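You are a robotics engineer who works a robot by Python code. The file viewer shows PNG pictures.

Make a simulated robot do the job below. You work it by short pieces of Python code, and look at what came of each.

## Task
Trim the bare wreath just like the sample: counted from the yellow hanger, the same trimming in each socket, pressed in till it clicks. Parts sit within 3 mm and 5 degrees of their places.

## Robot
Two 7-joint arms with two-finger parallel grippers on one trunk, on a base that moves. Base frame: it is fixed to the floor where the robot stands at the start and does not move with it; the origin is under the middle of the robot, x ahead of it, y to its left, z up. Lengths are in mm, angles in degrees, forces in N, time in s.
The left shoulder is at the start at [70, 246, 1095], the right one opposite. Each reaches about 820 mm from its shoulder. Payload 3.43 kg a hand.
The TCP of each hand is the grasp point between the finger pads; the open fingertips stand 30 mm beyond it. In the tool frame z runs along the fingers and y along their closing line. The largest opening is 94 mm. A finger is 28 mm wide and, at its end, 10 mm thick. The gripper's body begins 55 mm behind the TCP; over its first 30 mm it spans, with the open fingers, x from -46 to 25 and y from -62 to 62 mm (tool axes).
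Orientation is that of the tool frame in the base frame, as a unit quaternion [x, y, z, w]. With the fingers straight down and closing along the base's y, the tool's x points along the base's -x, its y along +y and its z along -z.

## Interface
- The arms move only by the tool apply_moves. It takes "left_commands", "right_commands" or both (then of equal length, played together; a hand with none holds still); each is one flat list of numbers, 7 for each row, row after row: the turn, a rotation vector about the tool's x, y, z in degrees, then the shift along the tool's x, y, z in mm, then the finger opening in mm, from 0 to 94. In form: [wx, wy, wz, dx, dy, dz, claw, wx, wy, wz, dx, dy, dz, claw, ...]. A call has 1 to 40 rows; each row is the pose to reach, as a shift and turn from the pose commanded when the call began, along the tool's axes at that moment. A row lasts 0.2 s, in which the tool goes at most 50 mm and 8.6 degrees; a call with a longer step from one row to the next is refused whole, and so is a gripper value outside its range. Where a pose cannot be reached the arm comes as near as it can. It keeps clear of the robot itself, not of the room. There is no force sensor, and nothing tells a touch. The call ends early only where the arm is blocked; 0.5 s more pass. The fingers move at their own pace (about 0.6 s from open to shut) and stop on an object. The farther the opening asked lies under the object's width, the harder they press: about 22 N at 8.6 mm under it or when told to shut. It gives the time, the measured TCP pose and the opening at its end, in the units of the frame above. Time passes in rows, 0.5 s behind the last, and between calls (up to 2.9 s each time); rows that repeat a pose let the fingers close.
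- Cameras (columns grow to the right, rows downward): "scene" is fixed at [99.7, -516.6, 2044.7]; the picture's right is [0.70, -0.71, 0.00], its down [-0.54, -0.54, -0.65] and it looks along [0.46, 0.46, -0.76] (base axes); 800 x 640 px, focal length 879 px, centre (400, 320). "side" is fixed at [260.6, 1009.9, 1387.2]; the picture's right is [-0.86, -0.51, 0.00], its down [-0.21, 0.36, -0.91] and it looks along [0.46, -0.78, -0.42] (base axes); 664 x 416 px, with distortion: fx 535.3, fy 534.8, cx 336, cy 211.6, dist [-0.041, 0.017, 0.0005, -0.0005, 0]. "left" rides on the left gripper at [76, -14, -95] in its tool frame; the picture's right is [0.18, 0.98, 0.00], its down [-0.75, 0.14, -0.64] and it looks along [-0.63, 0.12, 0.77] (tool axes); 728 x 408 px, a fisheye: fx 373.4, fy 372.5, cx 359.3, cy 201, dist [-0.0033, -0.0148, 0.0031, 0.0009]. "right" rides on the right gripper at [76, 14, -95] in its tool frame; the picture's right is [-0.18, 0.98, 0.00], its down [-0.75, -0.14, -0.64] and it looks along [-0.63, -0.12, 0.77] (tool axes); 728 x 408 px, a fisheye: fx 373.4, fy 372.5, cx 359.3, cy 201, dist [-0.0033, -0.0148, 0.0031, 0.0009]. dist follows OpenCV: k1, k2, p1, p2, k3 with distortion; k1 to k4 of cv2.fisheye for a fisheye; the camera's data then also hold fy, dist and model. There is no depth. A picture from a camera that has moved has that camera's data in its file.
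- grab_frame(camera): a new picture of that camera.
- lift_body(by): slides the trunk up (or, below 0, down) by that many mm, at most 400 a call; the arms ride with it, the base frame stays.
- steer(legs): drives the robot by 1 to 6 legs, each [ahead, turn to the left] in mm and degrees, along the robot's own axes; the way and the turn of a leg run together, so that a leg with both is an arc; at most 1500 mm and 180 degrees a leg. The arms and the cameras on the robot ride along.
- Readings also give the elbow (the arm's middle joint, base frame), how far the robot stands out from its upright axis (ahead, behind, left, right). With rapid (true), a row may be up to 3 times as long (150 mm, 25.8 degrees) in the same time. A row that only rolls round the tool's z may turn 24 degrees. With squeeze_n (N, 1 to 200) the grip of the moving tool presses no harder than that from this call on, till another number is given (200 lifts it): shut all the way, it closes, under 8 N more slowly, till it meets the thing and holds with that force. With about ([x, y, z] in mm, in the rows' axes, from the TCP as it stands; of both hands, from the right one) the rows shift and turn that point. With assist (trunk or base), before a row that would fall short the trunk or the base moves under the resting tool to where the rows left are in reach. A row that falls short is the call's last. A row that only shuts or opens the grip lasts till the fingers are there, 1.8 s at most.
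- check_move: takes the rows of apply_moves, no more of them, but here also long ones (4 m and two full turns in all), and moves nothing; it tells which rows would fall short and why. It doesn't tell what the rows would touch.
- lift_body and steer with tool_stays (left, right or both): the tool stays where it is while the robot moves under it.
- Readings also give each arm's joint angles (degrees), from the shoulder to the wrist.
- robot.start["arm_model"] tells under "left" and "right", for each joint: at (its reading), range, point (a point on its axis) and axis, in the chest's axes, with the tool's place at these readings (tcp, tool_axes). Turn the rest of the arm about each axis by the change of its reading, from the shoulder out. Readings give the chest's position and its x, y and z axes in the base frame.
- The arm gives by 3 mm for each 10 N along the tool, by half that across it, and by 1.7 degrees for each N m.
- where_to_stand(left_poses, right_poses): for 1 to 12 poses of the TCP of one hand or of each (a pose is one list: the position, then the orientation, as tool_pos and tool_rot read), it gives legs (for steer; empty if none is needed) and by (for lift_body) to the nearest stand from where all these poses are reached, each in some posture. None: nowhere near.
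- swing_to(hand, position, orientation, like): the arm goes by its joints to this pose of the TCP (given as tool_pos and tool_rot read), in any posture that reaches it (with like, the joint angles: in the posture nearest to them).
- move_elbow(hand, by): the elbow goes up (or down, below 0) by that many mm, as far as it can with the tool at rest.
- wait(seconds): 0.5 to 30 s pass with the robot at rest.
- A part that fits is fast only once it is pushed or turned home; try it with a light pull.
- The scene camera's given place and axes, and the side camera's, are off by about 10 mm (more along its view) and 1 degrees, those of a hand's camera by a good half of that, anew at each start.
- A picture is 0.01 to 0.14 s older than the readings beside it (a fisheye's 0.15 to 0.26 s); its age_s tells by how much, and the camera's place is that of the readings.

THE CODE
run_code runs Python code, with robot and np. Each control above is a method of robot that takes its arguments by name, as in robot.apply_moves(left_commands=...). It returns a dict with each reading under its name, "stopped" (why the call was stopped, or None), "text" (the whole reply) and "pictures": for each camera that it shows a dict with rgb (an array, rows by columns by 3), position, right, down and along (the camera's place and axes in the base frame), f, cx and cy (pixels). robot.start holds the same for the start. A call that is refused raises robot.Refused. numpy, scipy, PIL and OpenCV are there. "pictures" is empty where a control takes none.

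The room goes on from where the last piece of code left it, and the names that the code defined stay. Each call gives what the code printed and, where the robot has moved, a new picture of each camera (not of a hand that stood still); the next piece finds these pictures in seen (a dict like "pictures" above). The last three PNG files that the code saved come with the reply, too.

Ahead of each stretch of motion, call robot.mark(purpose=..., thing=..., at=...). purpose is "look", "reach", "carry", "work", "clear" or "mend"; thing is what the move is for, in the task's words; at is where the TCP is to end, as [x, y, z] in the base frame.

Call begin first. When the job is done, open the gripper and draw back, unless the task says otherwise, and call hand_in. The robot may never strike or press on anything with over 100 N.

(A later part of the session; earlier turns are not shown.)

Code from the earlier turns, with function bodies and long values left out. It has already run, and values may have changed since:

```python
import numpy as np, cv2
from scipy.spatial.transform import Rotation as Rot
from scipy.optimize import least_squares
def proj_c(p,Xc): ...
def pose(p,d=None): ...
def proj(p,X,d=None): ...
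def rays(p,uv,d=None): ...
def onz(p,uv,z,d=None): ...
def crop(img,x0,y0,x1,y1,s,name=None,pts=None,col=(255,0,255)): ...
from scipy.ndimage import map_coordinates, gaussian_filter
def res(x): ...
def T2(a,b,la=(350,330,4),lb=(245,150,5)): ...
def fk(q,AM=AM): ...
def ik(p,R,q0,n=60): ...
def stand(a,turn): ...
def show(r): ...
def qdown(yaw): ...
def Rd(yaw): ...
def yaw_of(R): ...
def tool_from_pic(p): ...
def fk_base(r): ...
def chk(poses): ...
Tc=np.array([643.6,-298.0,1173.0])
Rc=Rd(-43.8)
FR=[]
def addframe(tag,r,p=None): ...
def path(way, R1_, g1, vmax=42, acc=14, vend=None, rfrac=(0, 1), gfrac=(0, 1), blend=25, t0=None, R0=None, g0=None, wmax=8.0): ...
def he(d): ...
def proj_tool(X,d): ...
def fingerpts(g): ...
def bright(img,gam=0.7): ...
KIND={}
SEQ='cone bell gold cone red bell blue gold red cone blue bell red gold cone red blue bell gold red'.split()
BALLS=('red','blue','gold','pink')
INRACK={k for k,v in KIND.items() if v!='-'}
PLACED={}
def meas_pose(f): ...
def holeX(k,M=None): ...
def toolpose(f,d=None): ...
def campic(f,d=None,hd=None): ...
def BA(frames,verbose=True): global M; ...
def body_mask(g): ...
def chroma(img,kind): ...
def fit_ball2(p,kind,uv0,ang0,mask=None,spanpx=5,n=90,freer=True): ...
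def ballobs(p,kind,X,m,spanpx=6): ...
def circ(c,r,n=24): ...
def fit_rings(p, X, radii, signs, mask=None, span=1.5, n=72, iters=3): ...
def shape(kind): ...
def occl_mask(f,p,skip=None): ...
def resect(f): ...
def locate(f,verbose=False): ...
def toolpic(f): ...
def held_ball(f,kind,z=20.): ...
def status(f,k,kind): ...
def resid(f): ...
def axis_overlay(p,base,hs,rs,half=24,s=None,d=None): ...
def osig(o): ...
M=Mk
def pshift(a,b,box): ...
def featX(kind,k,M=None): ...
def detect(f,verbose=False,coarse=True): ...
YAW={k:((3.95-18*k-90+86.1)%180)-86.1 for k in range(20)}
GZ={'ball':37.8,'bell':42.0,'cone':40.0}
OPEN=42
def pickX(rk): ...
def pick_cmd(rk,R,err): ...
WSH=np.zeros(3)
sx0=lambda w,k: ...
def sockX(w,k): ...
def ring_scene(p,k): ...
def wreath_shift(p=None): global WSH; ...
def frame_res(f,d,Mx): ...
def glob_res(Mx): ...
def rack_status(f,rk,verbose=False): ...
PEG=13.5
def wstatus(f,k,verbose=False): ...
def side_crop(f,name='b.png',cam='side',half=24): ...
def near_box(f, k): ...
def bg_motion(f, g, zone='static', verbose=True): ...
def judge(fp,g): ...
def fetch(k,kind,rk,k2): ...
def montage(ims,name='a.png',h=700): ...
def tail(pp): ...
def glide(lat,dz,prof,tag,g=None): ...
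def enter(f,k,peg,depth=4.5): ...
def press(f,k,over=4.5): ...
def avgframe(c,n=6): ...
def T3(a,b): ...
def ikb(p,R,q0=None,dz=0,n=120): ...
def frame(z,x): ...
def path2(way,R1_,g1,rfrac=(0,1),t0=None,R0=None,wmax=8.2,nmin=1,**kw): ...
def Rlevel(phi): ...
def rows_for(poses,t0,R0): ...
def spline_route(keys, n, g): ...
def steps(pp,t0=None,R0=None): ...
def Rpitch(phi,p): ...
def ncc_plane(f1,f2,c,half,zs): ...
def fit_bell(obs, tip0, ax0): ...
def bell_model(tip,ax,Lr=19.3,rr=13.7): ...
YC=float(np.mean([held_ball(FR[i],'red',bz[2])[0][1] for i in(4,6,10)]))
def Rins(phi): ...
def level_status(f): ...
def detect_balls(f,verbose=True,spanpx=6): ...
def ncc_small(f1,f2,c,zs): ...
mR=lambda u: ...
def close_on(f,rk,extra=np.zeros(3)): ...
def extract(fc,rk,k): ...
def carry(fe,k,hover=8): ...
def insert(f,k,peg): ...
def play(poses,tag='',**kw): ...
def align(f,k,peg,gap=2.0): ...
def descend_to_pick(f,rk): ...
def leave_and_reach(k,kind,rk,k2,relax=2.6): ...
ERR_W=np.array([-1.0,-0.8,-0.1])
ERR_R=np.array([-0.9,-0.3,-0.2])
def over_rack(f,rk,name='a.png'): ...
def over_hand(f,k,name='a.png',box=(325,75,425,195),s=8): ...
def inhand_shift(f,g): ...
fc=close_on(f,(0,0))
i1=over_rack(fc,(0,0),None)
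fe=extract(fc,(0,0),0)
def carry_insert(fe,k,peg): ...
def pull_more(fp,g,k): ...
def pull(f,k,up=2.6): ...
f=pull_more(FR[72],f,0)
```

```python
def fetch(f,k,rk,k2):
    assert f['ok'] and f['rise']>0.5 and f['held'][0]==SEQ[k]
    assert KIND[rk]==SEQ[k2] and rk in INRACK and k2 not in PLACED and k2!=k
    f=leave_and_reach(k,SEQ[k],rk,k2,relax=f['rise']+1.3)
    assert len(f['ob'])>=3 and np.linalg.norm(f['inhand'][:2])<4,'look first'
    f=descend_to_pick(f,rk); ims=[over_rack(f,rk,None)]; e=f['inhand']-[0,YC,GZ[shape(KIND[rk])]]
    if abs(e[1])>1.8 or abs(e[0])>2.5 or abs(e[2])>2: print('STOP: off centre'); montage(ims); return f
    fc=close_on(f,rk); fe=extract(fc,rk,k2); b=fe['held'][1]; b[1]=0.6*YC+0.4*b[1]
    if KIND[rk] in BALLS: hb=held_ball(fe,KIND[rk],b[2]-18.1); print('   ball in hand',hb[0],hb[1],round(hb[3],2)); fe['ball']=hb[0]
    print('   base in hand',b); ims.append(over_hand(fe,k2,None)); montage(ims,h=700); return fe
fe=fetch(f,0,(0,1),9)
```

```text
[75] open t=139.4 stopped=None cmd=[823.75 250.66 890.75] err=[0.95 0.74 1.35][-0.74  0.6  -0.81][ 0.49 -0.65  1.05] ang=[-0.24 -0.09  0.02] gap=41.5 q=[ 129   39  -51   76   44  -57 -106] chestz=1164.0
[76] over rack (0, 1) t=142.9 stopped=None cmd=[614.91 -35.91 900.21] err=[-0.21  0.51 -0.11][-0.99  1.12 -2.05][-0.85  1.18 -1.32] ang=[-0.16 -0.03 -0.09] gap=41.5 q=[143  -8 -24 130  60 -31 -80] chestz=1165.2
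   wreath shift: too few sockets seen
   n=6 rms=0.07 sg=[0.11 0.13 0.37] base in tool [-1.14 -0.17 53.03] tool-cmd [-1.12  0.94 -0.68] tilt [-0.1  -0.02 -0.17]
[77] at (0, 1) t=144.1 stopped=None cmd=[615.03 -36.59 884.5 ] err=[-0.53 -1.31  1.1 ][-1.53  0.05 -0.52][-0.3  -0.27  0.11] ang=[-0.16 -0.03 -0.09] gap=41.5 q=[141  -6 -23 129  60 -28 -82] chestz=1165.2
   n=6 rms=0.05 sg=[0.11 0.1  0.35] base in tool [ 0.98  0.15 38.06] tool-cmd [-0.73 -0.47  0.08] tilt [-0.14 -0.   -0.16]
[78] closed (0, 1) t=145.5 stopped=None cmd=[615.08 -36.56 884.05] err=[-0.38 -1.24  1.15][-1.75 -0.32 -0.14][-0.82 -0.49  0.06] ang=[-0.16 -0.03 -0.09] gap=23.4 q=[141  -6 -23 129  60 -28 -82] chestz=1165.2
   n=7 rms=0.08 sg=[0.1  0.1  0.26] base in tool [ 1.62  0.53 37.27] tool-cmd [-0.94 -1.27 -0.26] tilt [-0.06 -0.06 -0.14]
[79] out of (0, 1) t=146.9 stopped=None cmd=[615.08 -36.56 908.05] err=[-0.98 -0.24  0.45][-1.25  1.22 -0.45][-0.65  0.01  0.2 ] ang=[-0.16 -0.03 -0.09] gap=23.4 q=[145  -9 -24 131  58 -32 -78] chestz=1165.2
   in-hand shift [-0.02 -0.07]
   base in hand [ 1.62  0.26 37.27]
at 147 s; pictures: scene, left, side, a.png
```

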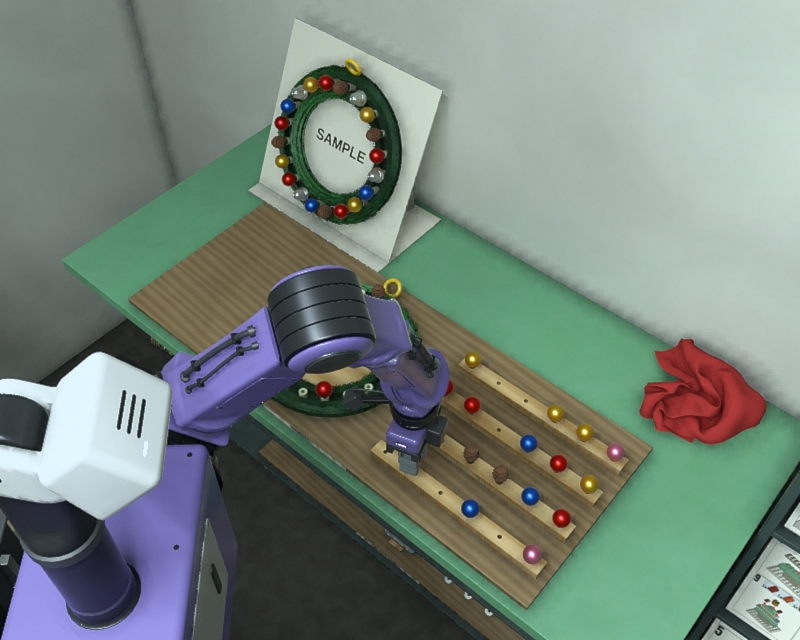

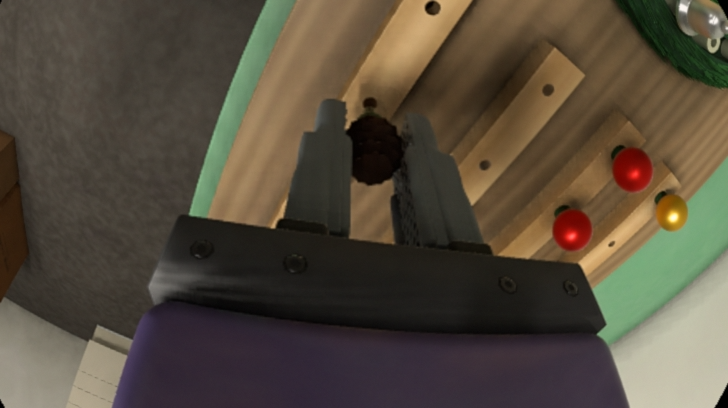

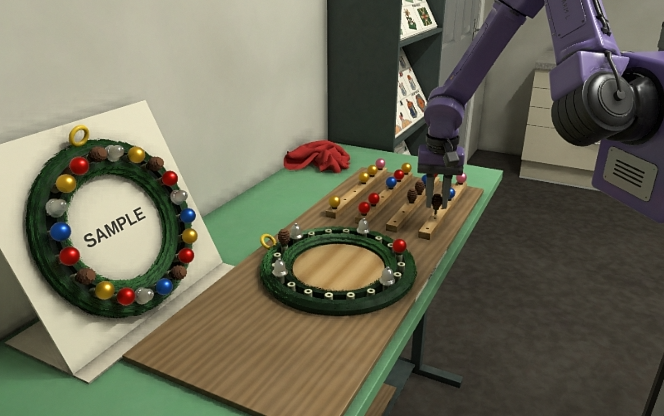

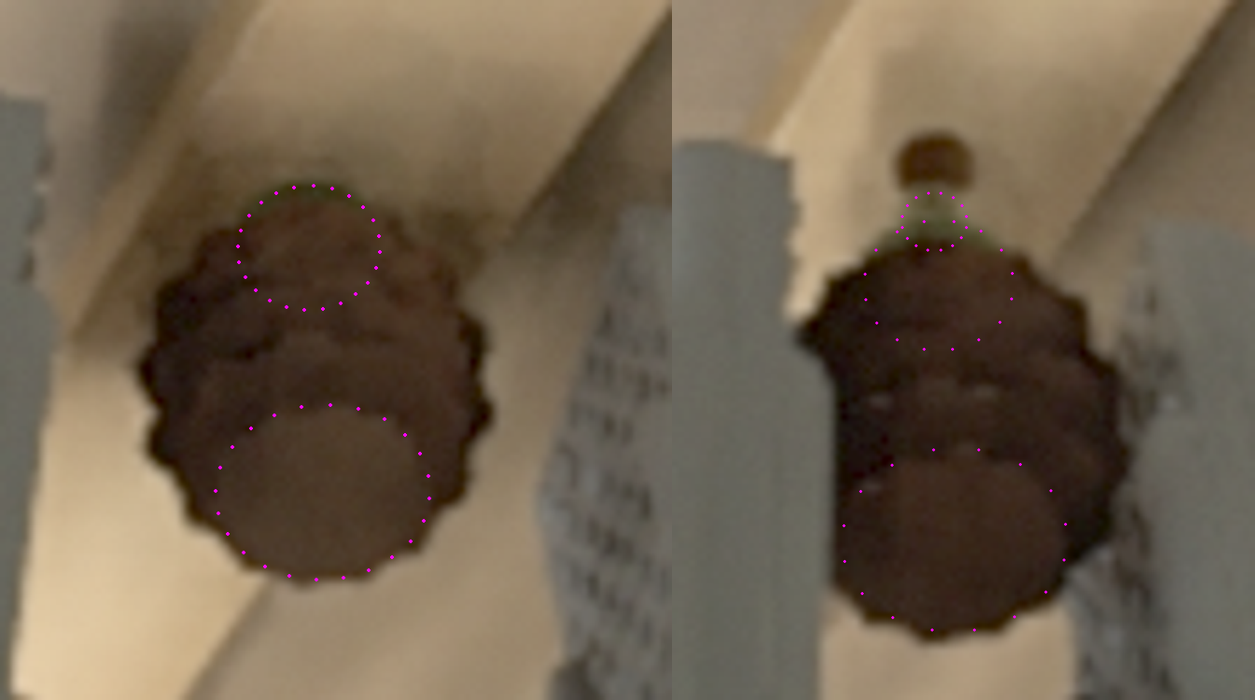

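```python
f=carry_insert(fe,9,(1.7,0.2))
```

```text
[80] over 9 t=149.9 stopped=None cmd=[593.77 195.36 913.54] err=[ 0.03 -0.46  0.76][-1.02  0.89 -1.63][-0.06  1.   -0.22] ang=[-0.06 -0.1  -0.09] gap=23.4 q=[ 158   19  -63  136   40  -24 -114] chestz=1164.7
   n=6 rms=0.07 sg=[0.07 0.1  0.2 ] socket in tool [ 0.63  0.53 58.35] tool-cmd [-1.77  0.14 -0.52] tilt [-0.12 -0.15 -0.15]
   in-hand shift [-1.97  0.66] elbow [492.3, 94.0, 1408.8]
STOP: check the grip
at 150 s; pictures: scene, left, side, a.png
```

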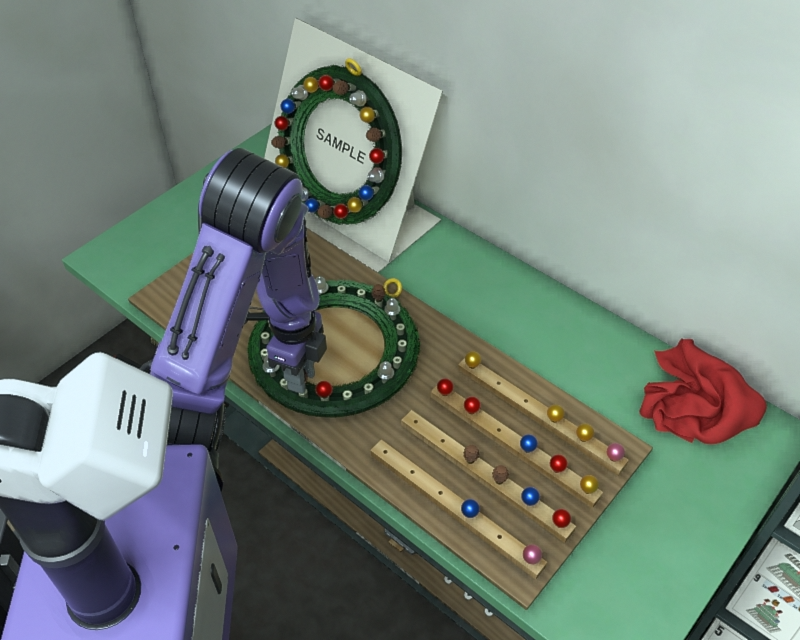

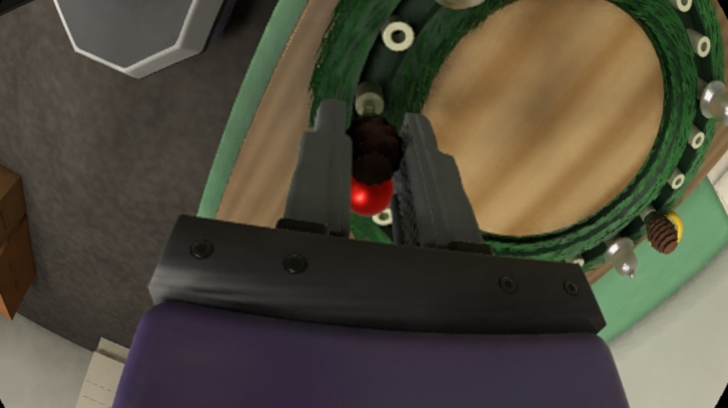

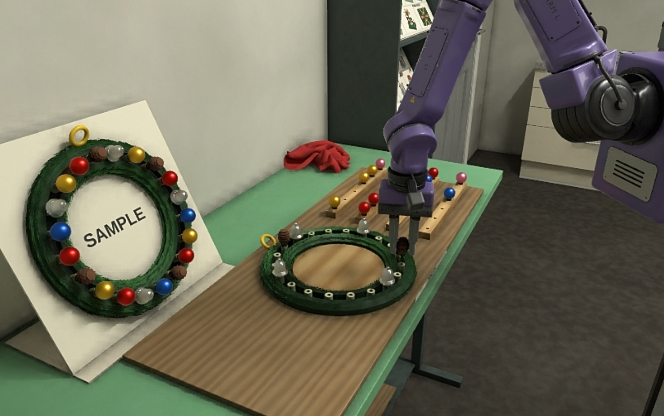

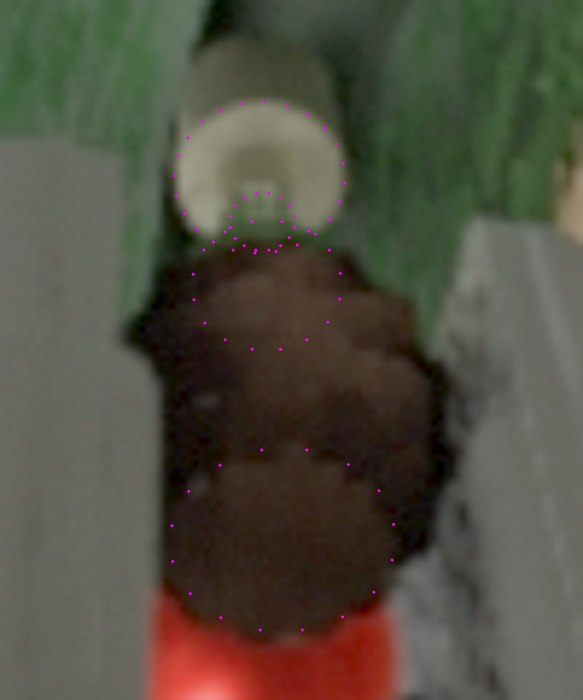

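```python
f=insert(f,9,np.array([1.7,0.0])); over_hand(f,9,s=5)
```

```text
[81] aligned 9 t=151.0 stopped=None cmd=[594.24 195.07 907.74] err=[ 0.46  1.53 -0.24][-0.5  -0.21 -1.46][ 0.3   0.4  -0.12] ang=[-0.16 -0.03 -0.09] gap=23.4 q=[ 158   20  -62  136   40  -23 -114] chestz=1164.7
   n=5 rms=0.07 sg=[0.08 0.1  0.2 ] socket in tool [ 1.53 -0.22 52.39] tool-cmd [-1.18 -0.09 -0.67] tilt [-0.17 -0.12 -0.12]
   offset before entering [-0.17 -0.22]
[82] enter 9 t=152.3 stopped=None cmd=[594.13 194.85 901.61] err=[-1.43 -0.35 -0.31][-1.46  0.3  -1.28][-0.59 -0.1  -0.21] ang=[-0.06 -0.1  -0.09] gap=23.4 q=[ 158   21  -62  135   40  -22 -115] chestz=1164.7
   n=4 rms=0.01 sg=[0.1  0.15 0.48] socket in tool [ 1.83  0.11 46.54] tool-cmd [-1.26 -0.35 -0.41] tilt [-0.09 -0.13 -0.15]
   lag 0.27 in-hand shift [-0.02  0.02]
[83] press 9 t=153.6 stopped=None cmd=[594.11 194.97 888.11] err=[-0.21 -0.17  4.89][-1.44 -0.55  2.69][-0.22 -0.87  4.45] ang=[-0.03 -0.25 -0.19] gap=23.4 q=[ 157   24  -61  135   39  -20 -116] chestz=1165.3
   n=3 rms=0.01 sg=[0.12 0.14 0.53] socket in tool [ 1.27 -0.02 37.12] tool-cmd [-1.35  0.05  3.67] tilt [-0.05 -0.22 -0.17]
   collar gap -0.15 give 4.35 in-hand shift [0.19 0.01]
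[84] pull 9 t=154.8 stopped=None cmd=[594.11 194.97 894.49] err=[ 0.69 -0.27 -2.09][-0.07 -0.18 -1.22][ 1.5  -1.27  0.22] ang=[-0.09  0.06 -0.03] gap=23.4 q=[ 156   22  -61  135   42  -21 -118] chestz=1165.3
   n=3 rms=0.04 sg=[0.12 0.15 0.55] socket in tool [ 0.98  0.16 38.25] tool-cmd [-1.48  0.3  -1.57] tilt [-0.12  0.01 -0.26]
   hand rose 1.29 against the table [0.76 0.07], 0.05 against the wreath; in-hand shift [0.08 0.02]; holds=True
at 155 s; pictures: scene, left, side, a.png
```

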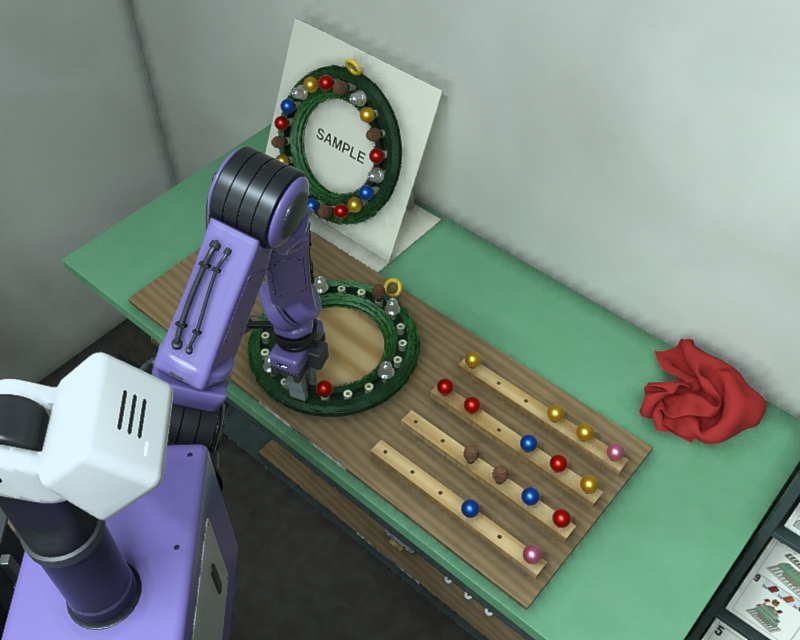

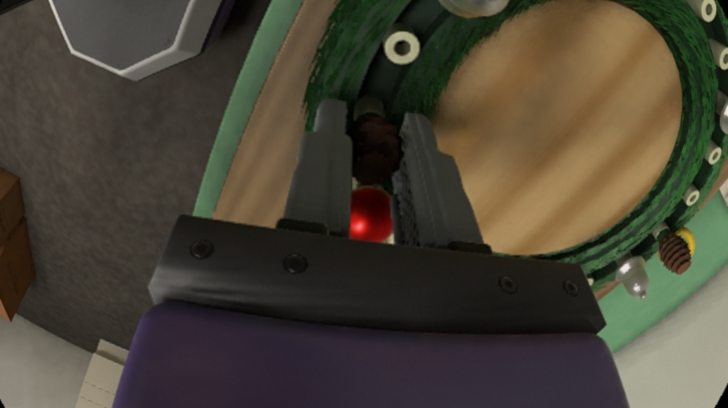

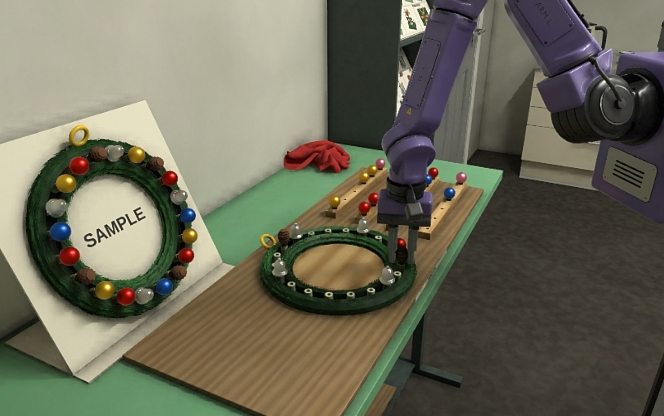

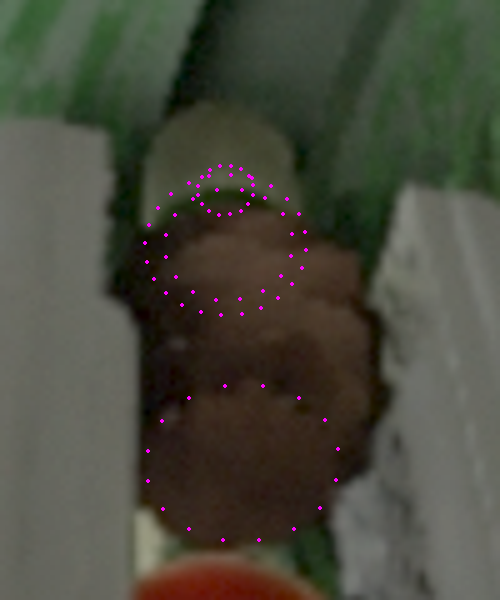

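```python
def bg_motion(f,g,zone='static',verbose=True,d0=None):
    p=campic(f); m=cv2.dilate(occl_mask(f,p),np.ones((11,11),np.uint8)); m2=cv2.dilate(occl_mask(g,campic(g)),np.ones((7,7),np.uint8))
    def prep(im,s):
        A=np.log(cv2.GaussianBlur(im.astype(np.float32).mean(2),(0,0),s)+15); return A-cv2.GaussianBlur(A,(0,0),5*s)
    vv,uu=np.mgrid[4:404:2,4:724:2]; uv=np.stack([uu.ravel(),vv.ravel()],1); uv=uv[m[uv[:,1],uv[:,0]]==0]
    t,v=rays(p,uv); uv=uv[v[:,2]<-0.3]; c=M['w'][:2]; rad=lambda X:np.linalg.norm(X[:,:2]-c,axis=1)
    Xb=onz(p,uv,831.3); Xd=onz(p,uv,838.4); Xw=onz(p,uv,M['w'][2]-4)
    if zone=='static':
        disc=(rad(Xd)<76)&(rad(Xw)<76); X=np.where(disc[:,None],Xd,Xb); yy=X[:,1]-0.067*(X[:,0]-700)
        sel=disc|((rad(Xb)>164)&(rad(Xw)>164)&(X[:,0]>567-0.067*X[:,1])&(X[:,0]<890-0.067*X[:,1])&(yy>70)&(yy<640))
    else: X=Xw; sel=(abs(rad(Xw)-120)>11)&(abs(rad(Xw)-120)<24)
    X=X[sel]; uv=uv[sel]; t0,R0=toolpose(f); R,t=pose(p); x=np.zeros(6) if d0 is None else np.r_[d0,0,0,0]
    def warp(d): Q=Rot.from_rotvec(np.radians(d[3:])).as_matrix(); return proj_c(p,(X-(t0+d[:3]+Q@(t-t0)))@(Q@R))
    w0=warp(x).round().astype(int); ok=(w0[:,0]>4)&(w0[:,0]<723)&(w0[:,1]>4)&(w0[:,1]<403); ok[ok]&=m2[w0[ok,1],w0[ok,0]]==0; X=X[ok]; uv=uv[ok]
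    for s_ in((2.0,0.9) if d0 is not None else (0.9,)):
        a=prep(f['p']['rgb'],s_)[uv[:,1],uv[:,0]]; Bm=prep(g['p']['rgb'],s_)
        def fn(d): w_=warp(d); return np.r_[(map_coordinates(Bm,[w_[:,1],w_[:,0]],order=1,mode='nearest')-a)/0.02,d[3:]/0.1]
        x=least_squares(fn,x,loss='soft_l1',x_scale=[1,1,1,.3,.3,.3],jac=lambda d:np.stack([(fn(d+h)-fn(d-h))/(2*h.max()) for h in np.diag([.2,.2,.2,.04,.04,.04])],1),max_nfev=15).x
    if verbose: print('   hand against',zone,x,'px',len(X))
    return x
for a,b in((81,82),(82,83),(61,62),(62,63),(70,71),(71,72),(51,52),(52,53)):
    d=toolpose(FR[b])[0]-toolpose(FR[a])[0]; g0=FR[b]['Tc']-FR[a]['Tc']
    if 'press' in FR[b]['tag']: g0=g0+[0,0,4.5]
    print(FR[a]['tag'],'->',FR[b]['tag'],'by features',d); bg_motion(FR[a],FR[b],d0=g0); bg_motion(FR[a],FR[b],'wreath',d0=g0)
for a,b in((83,84),(72,73),(72,74)): bg_motion(FR[a],FR[b]); bg_motion(FR[a],FR[b],'wreath')
```

```text
aligned 9 -> enter 9 by features [-0.19 -0.48 -5.86]
   hand against static [ 0.03 -0.53 -5.8   0.04  0.03 -0.08] px 7940
   hand against wreath [-0.13 -0.43 -5.56 -0.02  0.04 -0.  ] px 2369
enter 9 -> press 9 by features [-0.12  0.53 -9.42]
   hand against static [-0.52  0.23 -8.99 -0.02  0.    0.04] px 7997
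   hand against wreath [-0.12  0.62 -9.25 -0.02 -0.05 -0.03] px 2329
aligned 11 -> enter 11 by features [-1.04 -0.81 -7.2 ]
   hand against static [-1.14 -0.95 -7.1  -0.03  0.01 -0.02] px 7726
   hand against wreath [-0.95 -0.97 -7.32 -0.03 -0.01  0.03] px 2689
enter 11 -> press 11 by features [ 0.48  0.22 -8.88]
   hand against static [ 0.47  0.41 -9.   -0.02 -0.12 -0.02] px 7889
   hand against wreath [ 0.45  0.22 -8.91 -0.03 -0.07  0.  ] px 2687
over 0 -> enter 0 by features [ -0.56   0.08 -14.68]
   hand against static [ -0.55   0.32 -14.46  -0.1    0.01   0.02] px 8470
   hand against wreath [ -0.58   0.14 -14.59  -0.01   0.01   0.05] px 2080
enter 0 -> press 0 by features [ 0.33  0.28 -7.95]
   hand against static [ 0.22  0.37 -8.02  0.05  0.   -0.07] px 9497
   hand against wreath [ 0.3   0.41 -7.76  0.1  -0.08 -0.  ] px 2126
aligned 1 -> enter 1 by features [ 1.43 -0.64 -7.41]
   hand against static [ 1.65 -0.61 -7.94 -0.04  0.14  0.05] px 9305
   hand against wreath [ 1.44 -0.78 -7.72  0.02 -0.02 -0.02] px 2326
enter 1 -> press 1 by features [ 0.2   0.3  -9.32]
   hand against static [ 0.01  0.86 -9.11 -0.04  0.    0.23] px 9729
   hand against wreath [ 0.22  0.03 -9.44  0.12 -0.04  0.05] px 2265
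   hand against static [ 0.9   0.09  0.92 -0.03  0.14  0.03] px 8180
   hand against wreath [ 0.02  0.02  0.27 -0.05  0.03 -0.03] px 2510
   hand against static [-0.08  0.08  0.2  -0.07  0.09  0.05] px 10107
   hand against wreath [ 0.1   0.11  0.07 -0.07  0.13  0.07] px 2267
   hand against static [ 0.32  0.39  2.13  0.04 -0.05  0.06] px 10107
   hand against wreath [ 0.17  0.12  0.1  -0.04  0.3   0.02] px 2267
at 155 s; pictures: none, as the robot has not moved
```

```python
import inspect
bgm_half=bg_motion
def track(f,g,k,d0):
    g['where']='wreath'; g['wsh']=WSH.copy(); g['loose']=1.5; t0,R0=toolpose(f); tm,Rm=toolpose(g,np.zeros(6))
    def setpose(d): g['d']=np.r_[t0+d[:3]-tm,np.degrees((Rot.from_rotvec(np.radians(d[3:]))*Rot.from_matrix(R0@Rm.T)).as_rotvec())]
    setpose(np.r_[d0,0,0,0]); a=bg_motion(f,g,'static',False,d0); b=bg_motion(f,g,'wreath',False,d0); d=b.copy(); d[2]=(a[2]+b[2])/2
    setpose(d); t,R=toolpose(g); g['sock']=R.T@(sockX(M['w'],k)-t); g['trk']=abs(a[2]-b[2])
    msg=f"   moved {b[:3]} (table z {a[2]:.2f}) socket in tool {g['sock']} tool-cmd {t-g['Tc']}"
    if g['held'][0] in BALLS: msg+=f" ball {held_ball(g,g['held'][0],g['held'][1][2]-18.1)[0]}"
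    print(msg); return g
def enter(f,k,peg,depth=4.5):
    kind,b=f['held']; robot.mark(purpose='work',thing=f'{kind} into socket {k}',at=list((sockX(M['w'],k)+[0,0,b[2]]).round(1)))
    t,R=toolpose(f); d=R@(f['sock']-[peg[0],peg[1],b[2]+PEG-depth]); dz=0.6*np.clip((t-Tc)[2]-ERR_W[2],-1,1); T0=Tc.copy()
    g=glide(d*0.85,d[2]+dz,((1,0.15),(1,0.55),(1,0.93),(1,0.99),(1,1),(1,1)),f'enter {k}'); g['held']=f['held']; track(f,g,k,np.r_[(Tc-T0)[:2],d[2]])
    g['lag']=g['sock'][2]-(b[2]+PEG-depth); g['slip']=inhand_shift(f,g); print('   lag',round(g['lag'],2),'in-hand shift',g['slip']); return g
def press(f,k,over=4.6):
    kind,b=f['held']; t,R=toolpose(f); Ltrue=f['sock'][2]-b[2]; L=Tc[2]-(t[2]-Ltrue-ERR_W[2]); D_=L+over
    lat=R@(f['sock']-[b[0],b[1],f['sock'][2]])*0.6
    g=glide(lat,-D_,((0.6,0.4*L/D_),(1,0.85*L/D_),(1,(L+0.6*over)/D_),(1,1),(1,1),(1,1)),f'press {k}'); g['held']=f['held']; track(f,g,k,np.r_[lat[:2],-Ltrue])
    g['gap']=g['sock'][2]-b[2]; print('   collar gap',round(g['gap'],2),'give',round(toolpose(g)[0][2]-Tc[2]-ERR_W[2],2),'in-hand shift',inhand_shift(f,g)); return g
def near_shift(fp,g):
    # the groove and greenery just beside the socket, in px
    return pshift(fp['p']['rgb'],g['p']['rgb'],(325,45,425,112))
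def judge(fp,g):
    g['where']='wreath'; g['wsh']=fp['wsh']; t0,R0=toolpose(fp); tm,Rm=toolpose(g,np.zeros(6)); g['d']=np.r_[t0-tm,np.degrees(Rot.from_matrix(R0@Rm.T).as_rotvec())]
    a=bg_motion(fp,g,'static',False); b=bg_motion(fp,g,'wreath',False); h=inhand_shift(fp,g); s=pshift(fp['p']['rgb'],g['p']['rgb'],(330,10,440,92))
    g['rise']=a[2]; g['rel']=b[2]; g['ok']=bool(abs(b[2])<0.4 and abs(h[1])<0.6 and abs(s[1])<0.35)
    print(f"   hand rose {a[2]:.2f} against the table {a[:2]}, {b[2]:.2f} against the wreath (near patch {s}); in-hand shift {h}; holds={g['ok']}"); return g
def pull_more(fp,g,k):
    for i in range(2):
        if g['rise']>0.6 or not g['ok']: break
        h=glide(np.zeros(3),1.1,((0,1),(0,1),(0,1)),f'pull more {k}'); h['held']=fp['held']; g=judge(fp,h)
    return g
def pull(f,k,up=2.8):
    t,R=toolpose(f); g=glide(np.zeros(3),t[2]-ERR_W[2]+up-Tc[2],((0,0.5),(0,0.9),(0,1),(0,1),(0,1)),f'pull {k}'); g['held']=f['held']; return pull_more(f,judge(f,g),k)
def wstatus(f,k,verbose=False):
    f['where']='wreath'; f['wsh']=WSH.copy(); f['loose']=1.5; n,rms,sg=locate(f,verbose); t,R=toolpose(f); f['sock']=R.T@(sockX(M['w'],k)-t); f['sg']=sg
    msg=f"   n={n} {[(o[0][0],o[1]) for o in f['ob']]} rms={rms:.2f} sg={sg[:3]} socket in tool {f['sock']} tool-cmd {t-f['Tc']}"
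    kind=f['held'][0]
    if kind in BALLS: hb=held_ball(f,kind,f['held'][1][2]-18.1); msg+=f" ball {hb[0]}"; f['ball']=hb[0]
    print(msg); return f
def carry_insert(fe,k,peg):
    f=carry(fe,k); ims=[over_hand(f,k,None)]
    moved=np.abs(f['ball']-fe['ball']).max()>0.5 if 'ball' in fe else np.abs(inhand_shift(fe,f)).max()>2.5
    if abs(f['r']['left_finger_gap']-fe['r']['left_finger_gap'])>0.6 or moved or len(f['ob'])<3 or f['sg'][:2].max()>0.35: print('STOP: check the grip'); montage(ims); return f
    f=insert(f,k,np.array(peg)); ims.append(over_hand(f,k,None)); montage(ims,h=600); return f
for a,b in((83,84),(72,74),(53,54)): print(pshift(FR[a]['p']['rgb'],FR[b]['p']['rgb'],(330,10,440,92)))
fe=fetch(f,9,(0,3),10)
```

```text
[-0.14 -0.03]
[ 0.02 -0.01]
[-0.13 -0.01]
[85] open t=155.5 stopped=None cmd=[594.11 194.97 891.9 ] err=[ 0.49 -0.27  0.1 ][-0.06  0.63  0.88][ 1.21 -0.75  0.57] ang=[-0.19  0.13 -0.19] gap=42.4 q=[ 156   23  -61  134   42  -21 -118] chestz=1165.4
[86] over rack (0, 3) t=159.0 stopped=None cmd=[ 622.5  -147.53  899.21] err=[ 1.4   0.13 -0.51][-0.23  0.2  -0.29][ 1.   -0.34  1.01] ang=[-0.32 -0.01  0.18] gap=42.4 q=[141 -11 -12 116  42 -35 -65] chestz=1165.2
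   wreath shift: too few sockets seen
   n=7 rms=0.06 sg=[0.09 0.17 0.22] base in tool [-0.49 -1.   52.71] tool-cmd [0.16 0.54 0.01] tilt [-0.3   0.03  0.15]
[87] at (0, 3) t=160.3 stopped=None cmd=[ 621.88 -147.84  883.09] err=[ 0.22  1.34 -0.09][-1.47 -0.32 -0.44][ 0.38 -0.3   1.3 ] ang=[-0.32 -0.01  0.18] gap=42.4 q=[138 -10 -11 116  42 -32 -66] chestz=1165.2
   n=7 rms=0.09 sg=[0.07 0.16 0.2 ] base in tool [-0.37  0.29 36.75] tool-cmd [-0.54  0.6   0.17] tilt [-0.37 -0.04  0.14]
[88] closed (0, 3) t=161.7 stopped=None cmd=[ 622.05 -147.83  882.89] err=[ 0.15  1.13 -0.19][-1.55 -0.52 -0.55][-0.17 -0.05  0.89] ang=[-0.32 -0.01  0.18] gap=26.4 q=[138 -10 -11 116  42 -32 -66] chestz=1165.2
   n=6 rms=0.09 sg=[0.11 0.26 0.22] base in tool [-0.15  0.48 36.17] tool-cmd [-0.87  0.35 -0.21] tilt [-0.36 -0.    0.13]
[89] out of (0, 3) t=163.1 stopped=None cmd=[ 622.05 -147.83  906.89] err=[-1.05 -0.27  0.61][-0.69  0.01 -1.24][ 0.24 -0.68  1.45] ang=[-0.32 -0.01  0.18] gap=26.4 q=[142 -11 -11 117  41 -36 -64] chestz=1165.2
   in-hand shift [ 1.51 -2.11]
   ball in hand [-0.43  0.08 18.07] [-0.87  0.19 18.8 ] 0.95
   base in hand [-0.15  0.24 36.17]
at 163 s; pictures: scene, left, side, a.png
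```

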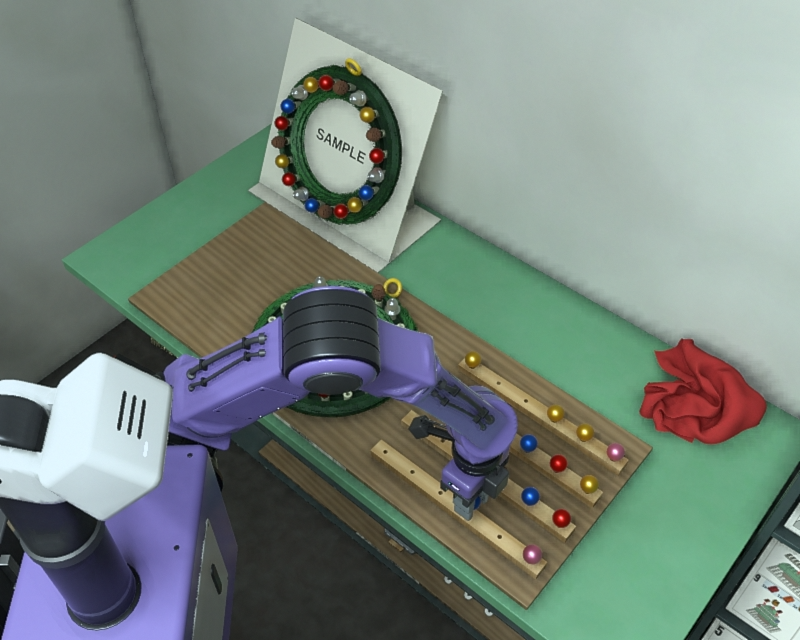

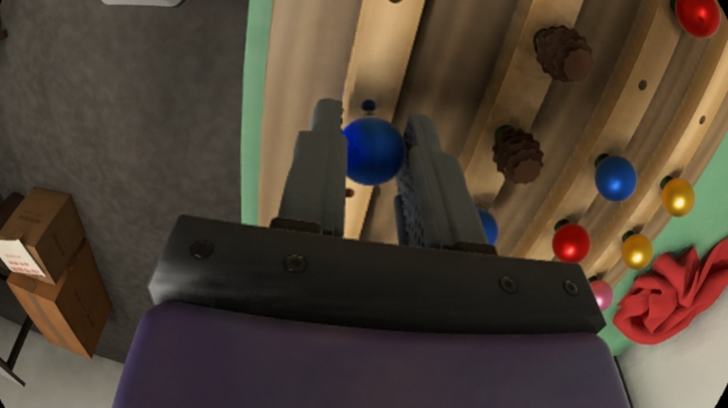

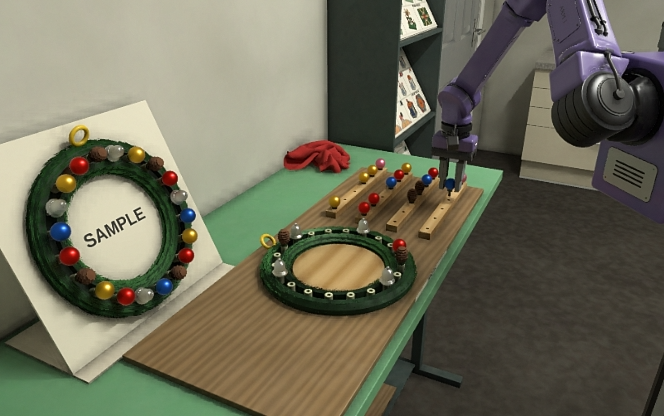

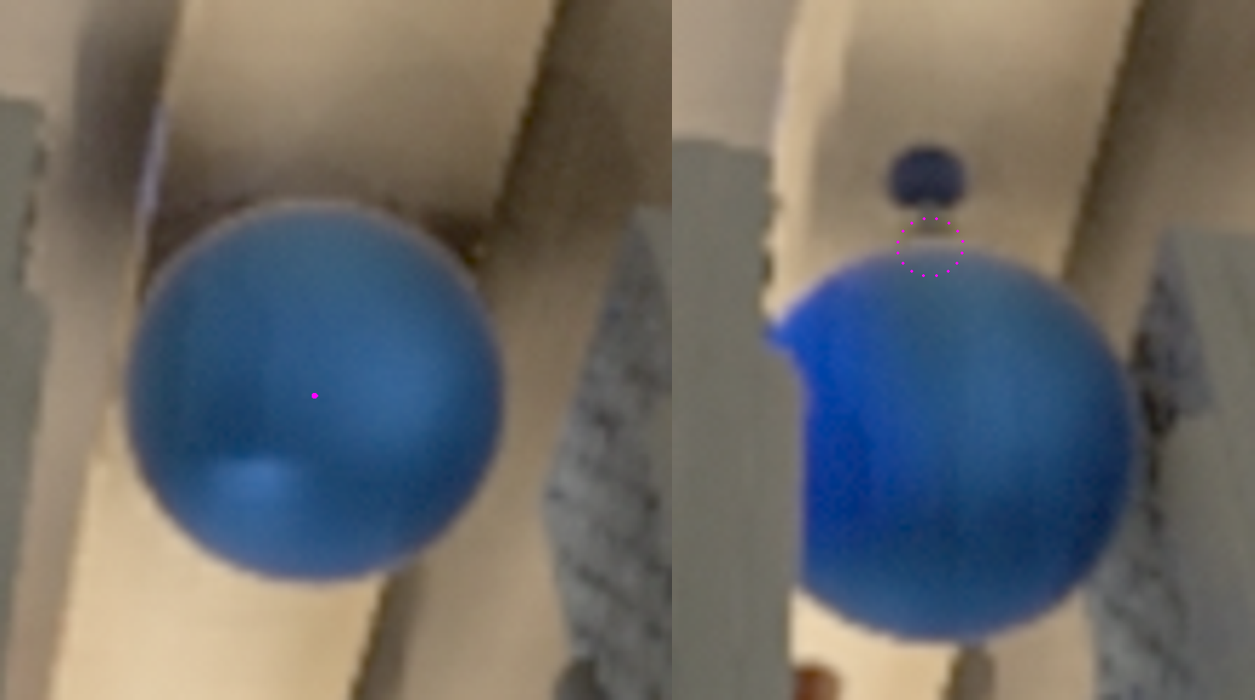

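```python
import inspect
f=carry_insert(fe,10,(-0.2,0.25))
```

```text
[90] over 10 t=167.1 stopped=None cmd=[584.52 233.59 912.44] err=[0.38 0.21 0.06][ 0.1  -0.9  -0.31][ 1.52 -0.16  1.76] ang=[0.  0.  0.1] gap=26.4 q=[ 162   23  -70  134   34  -24 -134] chestz=1166.6
   n=5 [('s', 2), ('s', 10), ('s', 16), ('s', 18), ('s', 19)] rms=0.03 sg=[0.08 0.21 0.34] socket in tool [-0.16  0.43 58.02] tool-cmd [-1.21 -0.76  0.25] ball [-0.66 -0.1  18.07]
   in-hand shift [ 9.01 -1.83] elbow [491.0, 123.0, 1405.6]
   offset before entering [0.04 0.18]
[91] enter 10 t=168.4 stopped=None cmd=[584.67 233.63 899.8 ] err=[-0.67 -1.13  1.5 ][-1.54 -1.09  0.71][ 0.68 -0.69  2.82] ang=[0.  0.  0.1] gap=26.4 q=[ 162   25  -70  134   34  -22 -135] chestz=1166.6
   moved [  0.52  -0.66 -11.8 ] (table z -11.78) socket in tool [ 0.53  0.06 46.23] tool-cmd [-0.84 -1.46  1.1 ] ball [-0.36  0.16 18.07]
   lag 1.06 in-hand shift [0.22 0.54]
[92] press 10 t=169.7 stopped=None cmd=[584.54 234.03 886.34] err=[ 0.76 -1.53  4.86][-0.41  0.19  3.99][ 0.14 -1.76  4.6 ] ang=[ 0.01 -0.16  0.1 ] gap=26.4 q=[ 161   28  -69  133   36  -20 -138] chestz=1164.3
   moved [-0.01  0.59 -9.86] (table z -9.10) socket in tool [-0.04 -0.01 36.76] tool-cmd [-0.72 -1.27  5.08] ball [-0.39 -0.06 18.07]
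   collar gap 0.59 give 5.18 in-hand shift [-0.5   1.08]
[93] pull 10 t=170.8 stopped=None cmd=[584.54 234.03 894.33] err=[-1.24 -0.33 -1.83][-1.08  0.98 -2.28][-0.26 -0.36 -0.96] ang=[-0.01  0.32  0.18] gap=26.4 q=[ 161   27  -69  133   35  -21 -137] chestz=1164.4
   hand rose 0.57 against the table [-0.42 -0.12], -0.08 against the wreath (near patch [0.2  0.15]); in-hand shift [0.03 0.05]; holds=True
[94] pull more 10 t=171.5 stopped=None cmd=[584.54 234.03 895.43] err=[-0.04 -1.53 -0.63][-1.12  0.45 -1.51][-0.11 -0.22 -0.88] ang=[0.06 0.57 0.18] gap=26.4 q=[ 161   26  -69  133   35  -22 -137] chestz=1164.4
   hand rose 1.56 against the table [-0.51  0.23], -0.11 against the wreath (near patch [0.19 0.16]); in-hand shift [0.12 0.09]; holds=True
at 172 s; pictures: scene, left, side, a.png
```

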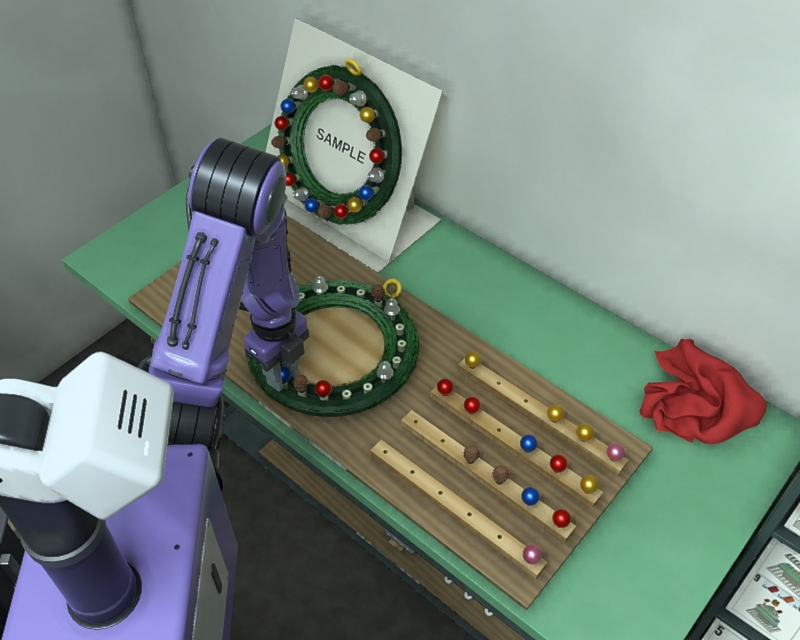

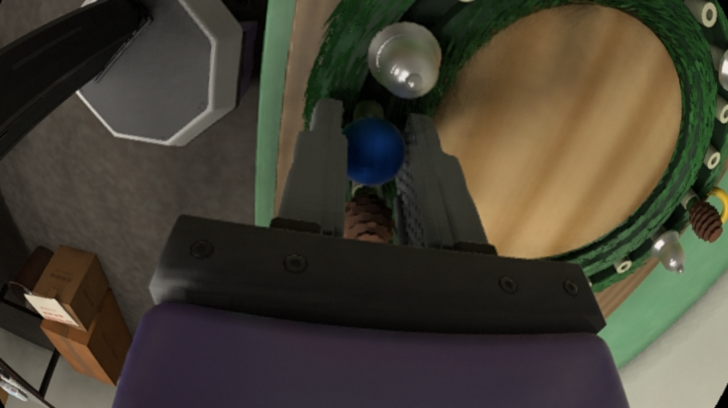

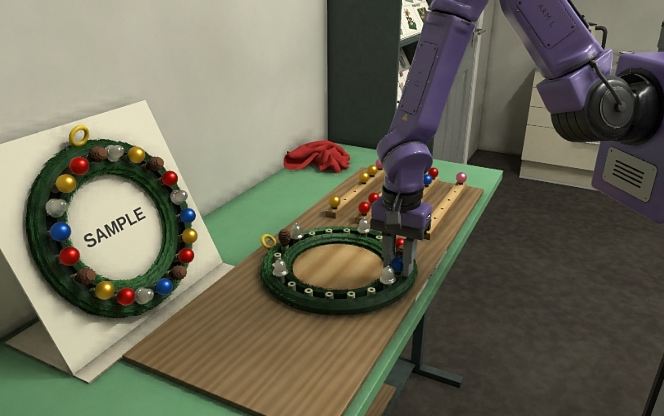

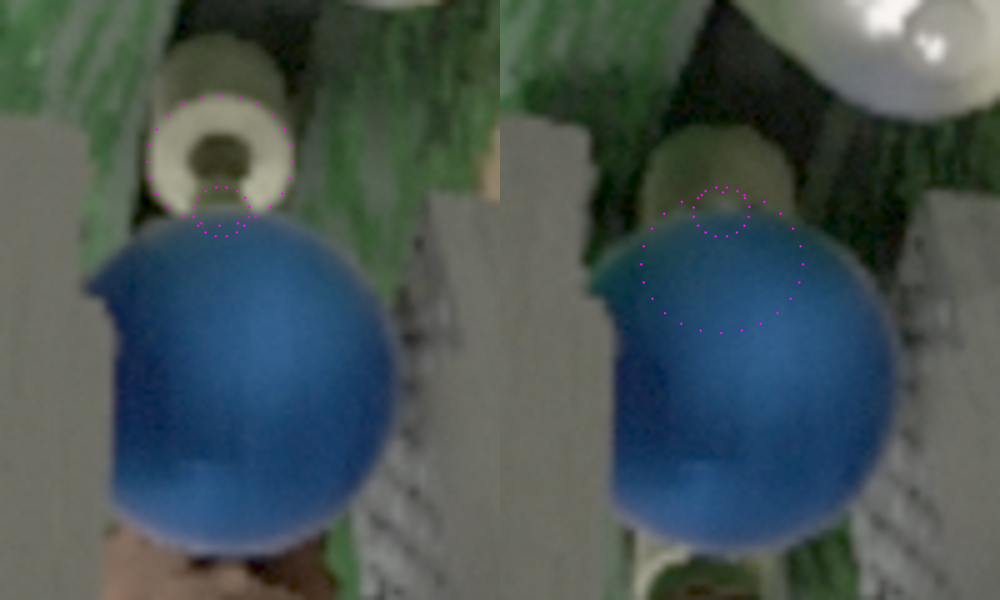

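```python
for rk in sorted(INRACK): print(rk,KIND[rk],holeX(M['r'],*rk).round(1) if False else '')
print(M.keys())
```

```text
(0, 5) pink 
(1, 2) cone 
(1, 3) cone 
(1, 4) blue 
(1, 5) red 
(2, 0) red 
(2, 1) red 
(2, 3) blue 
(2, 4) red 
(2, 5) gold 
(3, 0) gold 
(3, 3) gold 
(3, 4) gold 
(3, 5) pink 
dict_keys(['scene', 'side', 'right', 'he', 'w', 'grid', 'z', 'tip', 'off'])
at 172 s; pictures: none, as the robot has not moved
```

```python
rem=[19,18,6,7,16,15,14,13,12,2,3,4]
for k in rem:
    out=[]
    for rk in sorted(INRACK):
        if KIND[rk]!=SEQ[k]: continue
        R=Rd(YAW[k]); tgt=pick_cmd(rk,R,ERR_R)
        poses=[(np.r_[Tc[:2],953],Rc,OPEN),(np.r_[tgt[:2],953],R,OPEN),(tgt,R,OPEN),(np.r_[tgt[:2],953],R,OPEN),(np.r_[sockX(M['w'],k)[:2],953],R,OPEN),(sockX(M['w'],k)+[0,0,32],R,OPEN)]
        tx=robot.check_move(left_commands=rows_for(poses,Tc,Rc))['text']
        out.append((rk,tuple(holeX(rk)[:2].round()), 'ok' if 'every row is in reach' in tx else tx[:120]))
    print(k,SEQ[k],round(YAW[k]),out)
```

```text
19 red -68 [((1, 5), (np.float64(704.0), np.float64(-254.0)), 'ok'), ((2, 0), (np.float64(760.0), np.float64(30.0)), 'ok'), ((2, 1), (np.float64(764.0), np.float64(-26.0)), 'ok'), ((2, 4), (np.float64(775.0), np.float64(-194.0)), 'ok')]
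18 gold -50 [((2, 5), (np.float64(778.0), np.float64(-249.0)), 'ok'), ((3, 0), (np.float64(835.0), np.float64(35.0)), 'ok'), ((3, 3), (np.float64(846.0), np.float64(-133.0)), 'ok'), ((3, 4), (np.float64(849.0), np.float64(-189.0)), 'ok')]
6 blue -14 [((1, 4), (np.float64(700.0), np.float64(-199.0)), 'ok'), ((2, 3), (np.float64(771.0), np.float64(-138.0)), 'ok')]
7 gold -32 [((2, 5), (np.float64(778.0), np.float64(-249.0)), 'ok'), ((3, 0), (np.float64(835.0), np.float64(35.0)), 'ok'), ((3, 3), (np.float64(846.0), np.float64(-133.0)), 'ok'), ((3, 4), (np.float64(849.0), np.float64(-189.0)), 'ok')]
16 blue -14 [((1, 4), (np.float64(700.0), np.float64(-199.0)), 'ok'), ((2, 3), (np.float64(771.0), np.float64(-138.0)), 'ok')]
15 red 4 [((1, 5), (np.float64(704.0), np.float64(-254.0)), 'ok'), ((2, 0), (np.float64(760.0), np.float64(30.0)), 'ok'), ((2, 1), (np.float64(764.0), np.float64(-26.0)), 'ok'), ((2, 4), (np.float64(775.0), np.float64(-194.0)), 'ok')]
14 cone 22 [((1, 2), (np.float64(693.0), np.float64(-87.0)), 'ok'), ((1, 3), (np.float64(696.0), np.float64(-143.0)), 'ok')]
13 gold 40 [((2, 5), (np.float64(778.0), np.float64(-249.0)), 'ok'), ((3, 0), (np.float64(835.0), np.float64(35.0)), 'ok'), ((3, 3), (np.float64(846.0), np.float64(-133.0)), 'ok'), ((3, 4), (np.float64(849.0), np.float64(-189.0)), 'ok')]
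12 red 58 [((1, 5), (np.float64(704.0), np.float64(-254.0)), 'ok'), ((2, 0), (np.float64(760.0), np.float64(30.0)), 'ok'), ((2, 1), (np.float64(764.0), np.float64(-26.0)), 'ok'), ((2, 4), (np.float64(775.0), np.float64(-194.0)), 'ok')]
2 gold 58 [((2, 5), (np.float64(778.0), np.float64(-249.0)), 'ok'), ((3, 0), (np.float64(835.0), np.float64(35.0)), 'ok'), ((3, 3), (np.float64(846.0), np.float64(-133.0)), 'ok'), ((3, 4), (np.float64(849.0), np.float64(-189.0)), 'ok')]
3 cone 40 [((1, 2), (np.float64(693.0), np.float64(-87.0)), 'ok'), ((1, 3), (np.float64(696.0), np.float64(-143.0)), 'ok')]
4 red 22 [((1, 5), (np.float64(704.0), np.float64(-254.0)), 'ok'), ((2, 0), (np.float64(760.0), np.float64(30.0)), 'ok'), ((2, 1), (np.float64(764.0), np.float64(-26.0)), 'ok'), ((2, 4), (np.float64(775.0), np.float64(-194.0)), 'ok')]
at 172 s; pictures: scene, side
```

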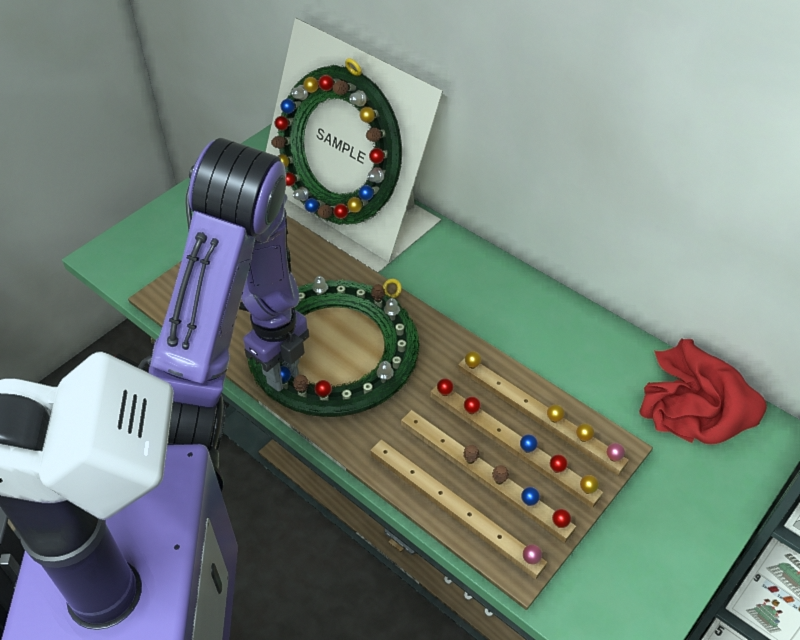

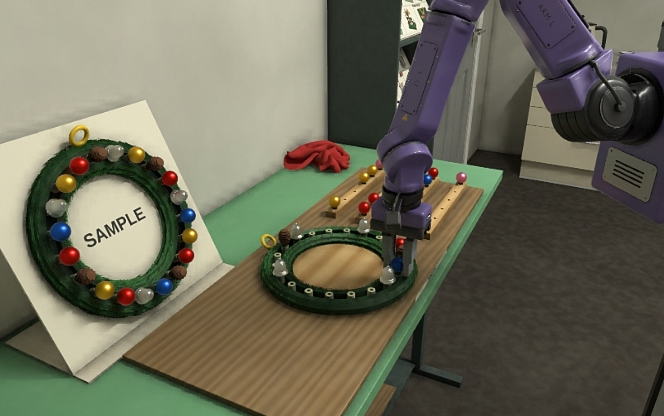

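```python
fe=fetch(f,10,(2,0),19)
```

```text
[95] open t=172.5 stopped=None cmd=[584.54 234.03 892.57] err=[-0.24 -1.13  0.83][-0.66 -0.87  0.42][ 0.27 -1.33  0.15] ang=[0.   0.   0.18] gap=42.3 q=[ 161   27  -69  133   35  -20 -137] chestz=1164.4
[96] over rack (2, 0) t=175.6 stopped=None cmd=[760.56  29.83 899.21] err=[ 0.54 -1.33 -0.21][-1.43 -0.88 -0.97][ 0.95 -0.76  1.56] ang=[-0.06 -0.09  0.22] gap=42.3 q=[130   7 -39 102  53 -47 -77] chestz=1164.7
   wreath shift [-0.51  0.26  0.39] n 4 rms 0.07
   n=8 rms=0.06 sg=[0.12 0.13 0.27] base in tool [ 1.1  -0.45 53.06] tool-cmd [-0.09 -1.18  0.36] tilt [ 0.07 -0.1   0.14]
[97] at (2, 0) t=177.0 stopped=None cmd=[760.01  30.32 882.88] err=[-0.81 -0.02  0.42][ 0.33 -0.62 -0.45][0.66 0.04 1.14] ang=[-0.06 -0.09  0.07] gap=42.3 q=[128   8 -38 101  53 -45 -78] chestz=1164.7
   n=8 rms=0.06 sg=[0.1  0.13 0.24] base in tool [ 0.06 -0.03 36.63] tool-cmd [-0.3  -0.82  0.26] tilt [ 0.02 -0.11  0.1 ]
[98] closed (2, 0) t=178.3 stopped=None cmd=[759.93  30.29 882.78] err=[-1.23  0.51  0.32][-0.08 -0.11 -0.63][0.81 0.55 1.27] ang=[-0.06 -0.09  0.07] gap=26.0 q=[128   8 -38 101  53 -45 -78] chestz=1164.7
   n=8 rms=0.04 sg=[0.1  0.15 0.32] base in tool [-0.56  0.11 36.11] tool-cmd [-0.61 -0.29 -0.15] tilt [ 0.07 -0.14  0.1 ]
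[99] out of (2, 0) t=179.8 stopped=None cmd=[759.93  30.29 906.78] err=[-0.53  1.01  1.72][-1.11  0.75 -0.4 ][-0.45 -0.35  1.04] ang=[-0.06 -0.09  0.07] gap=26.0 q=[131   6 -40 102  53 -48 -77] chestz=1165.0
   in-hand shift [ 2.69 -0.19]
   ball in hand [ 0.32  0.08 18.01] [-0.27  0.24 18.99] 0.98
   base in hand [-0.56  0.09 36.11]
at 180 s; pictures: scene, left, side, a.png
```

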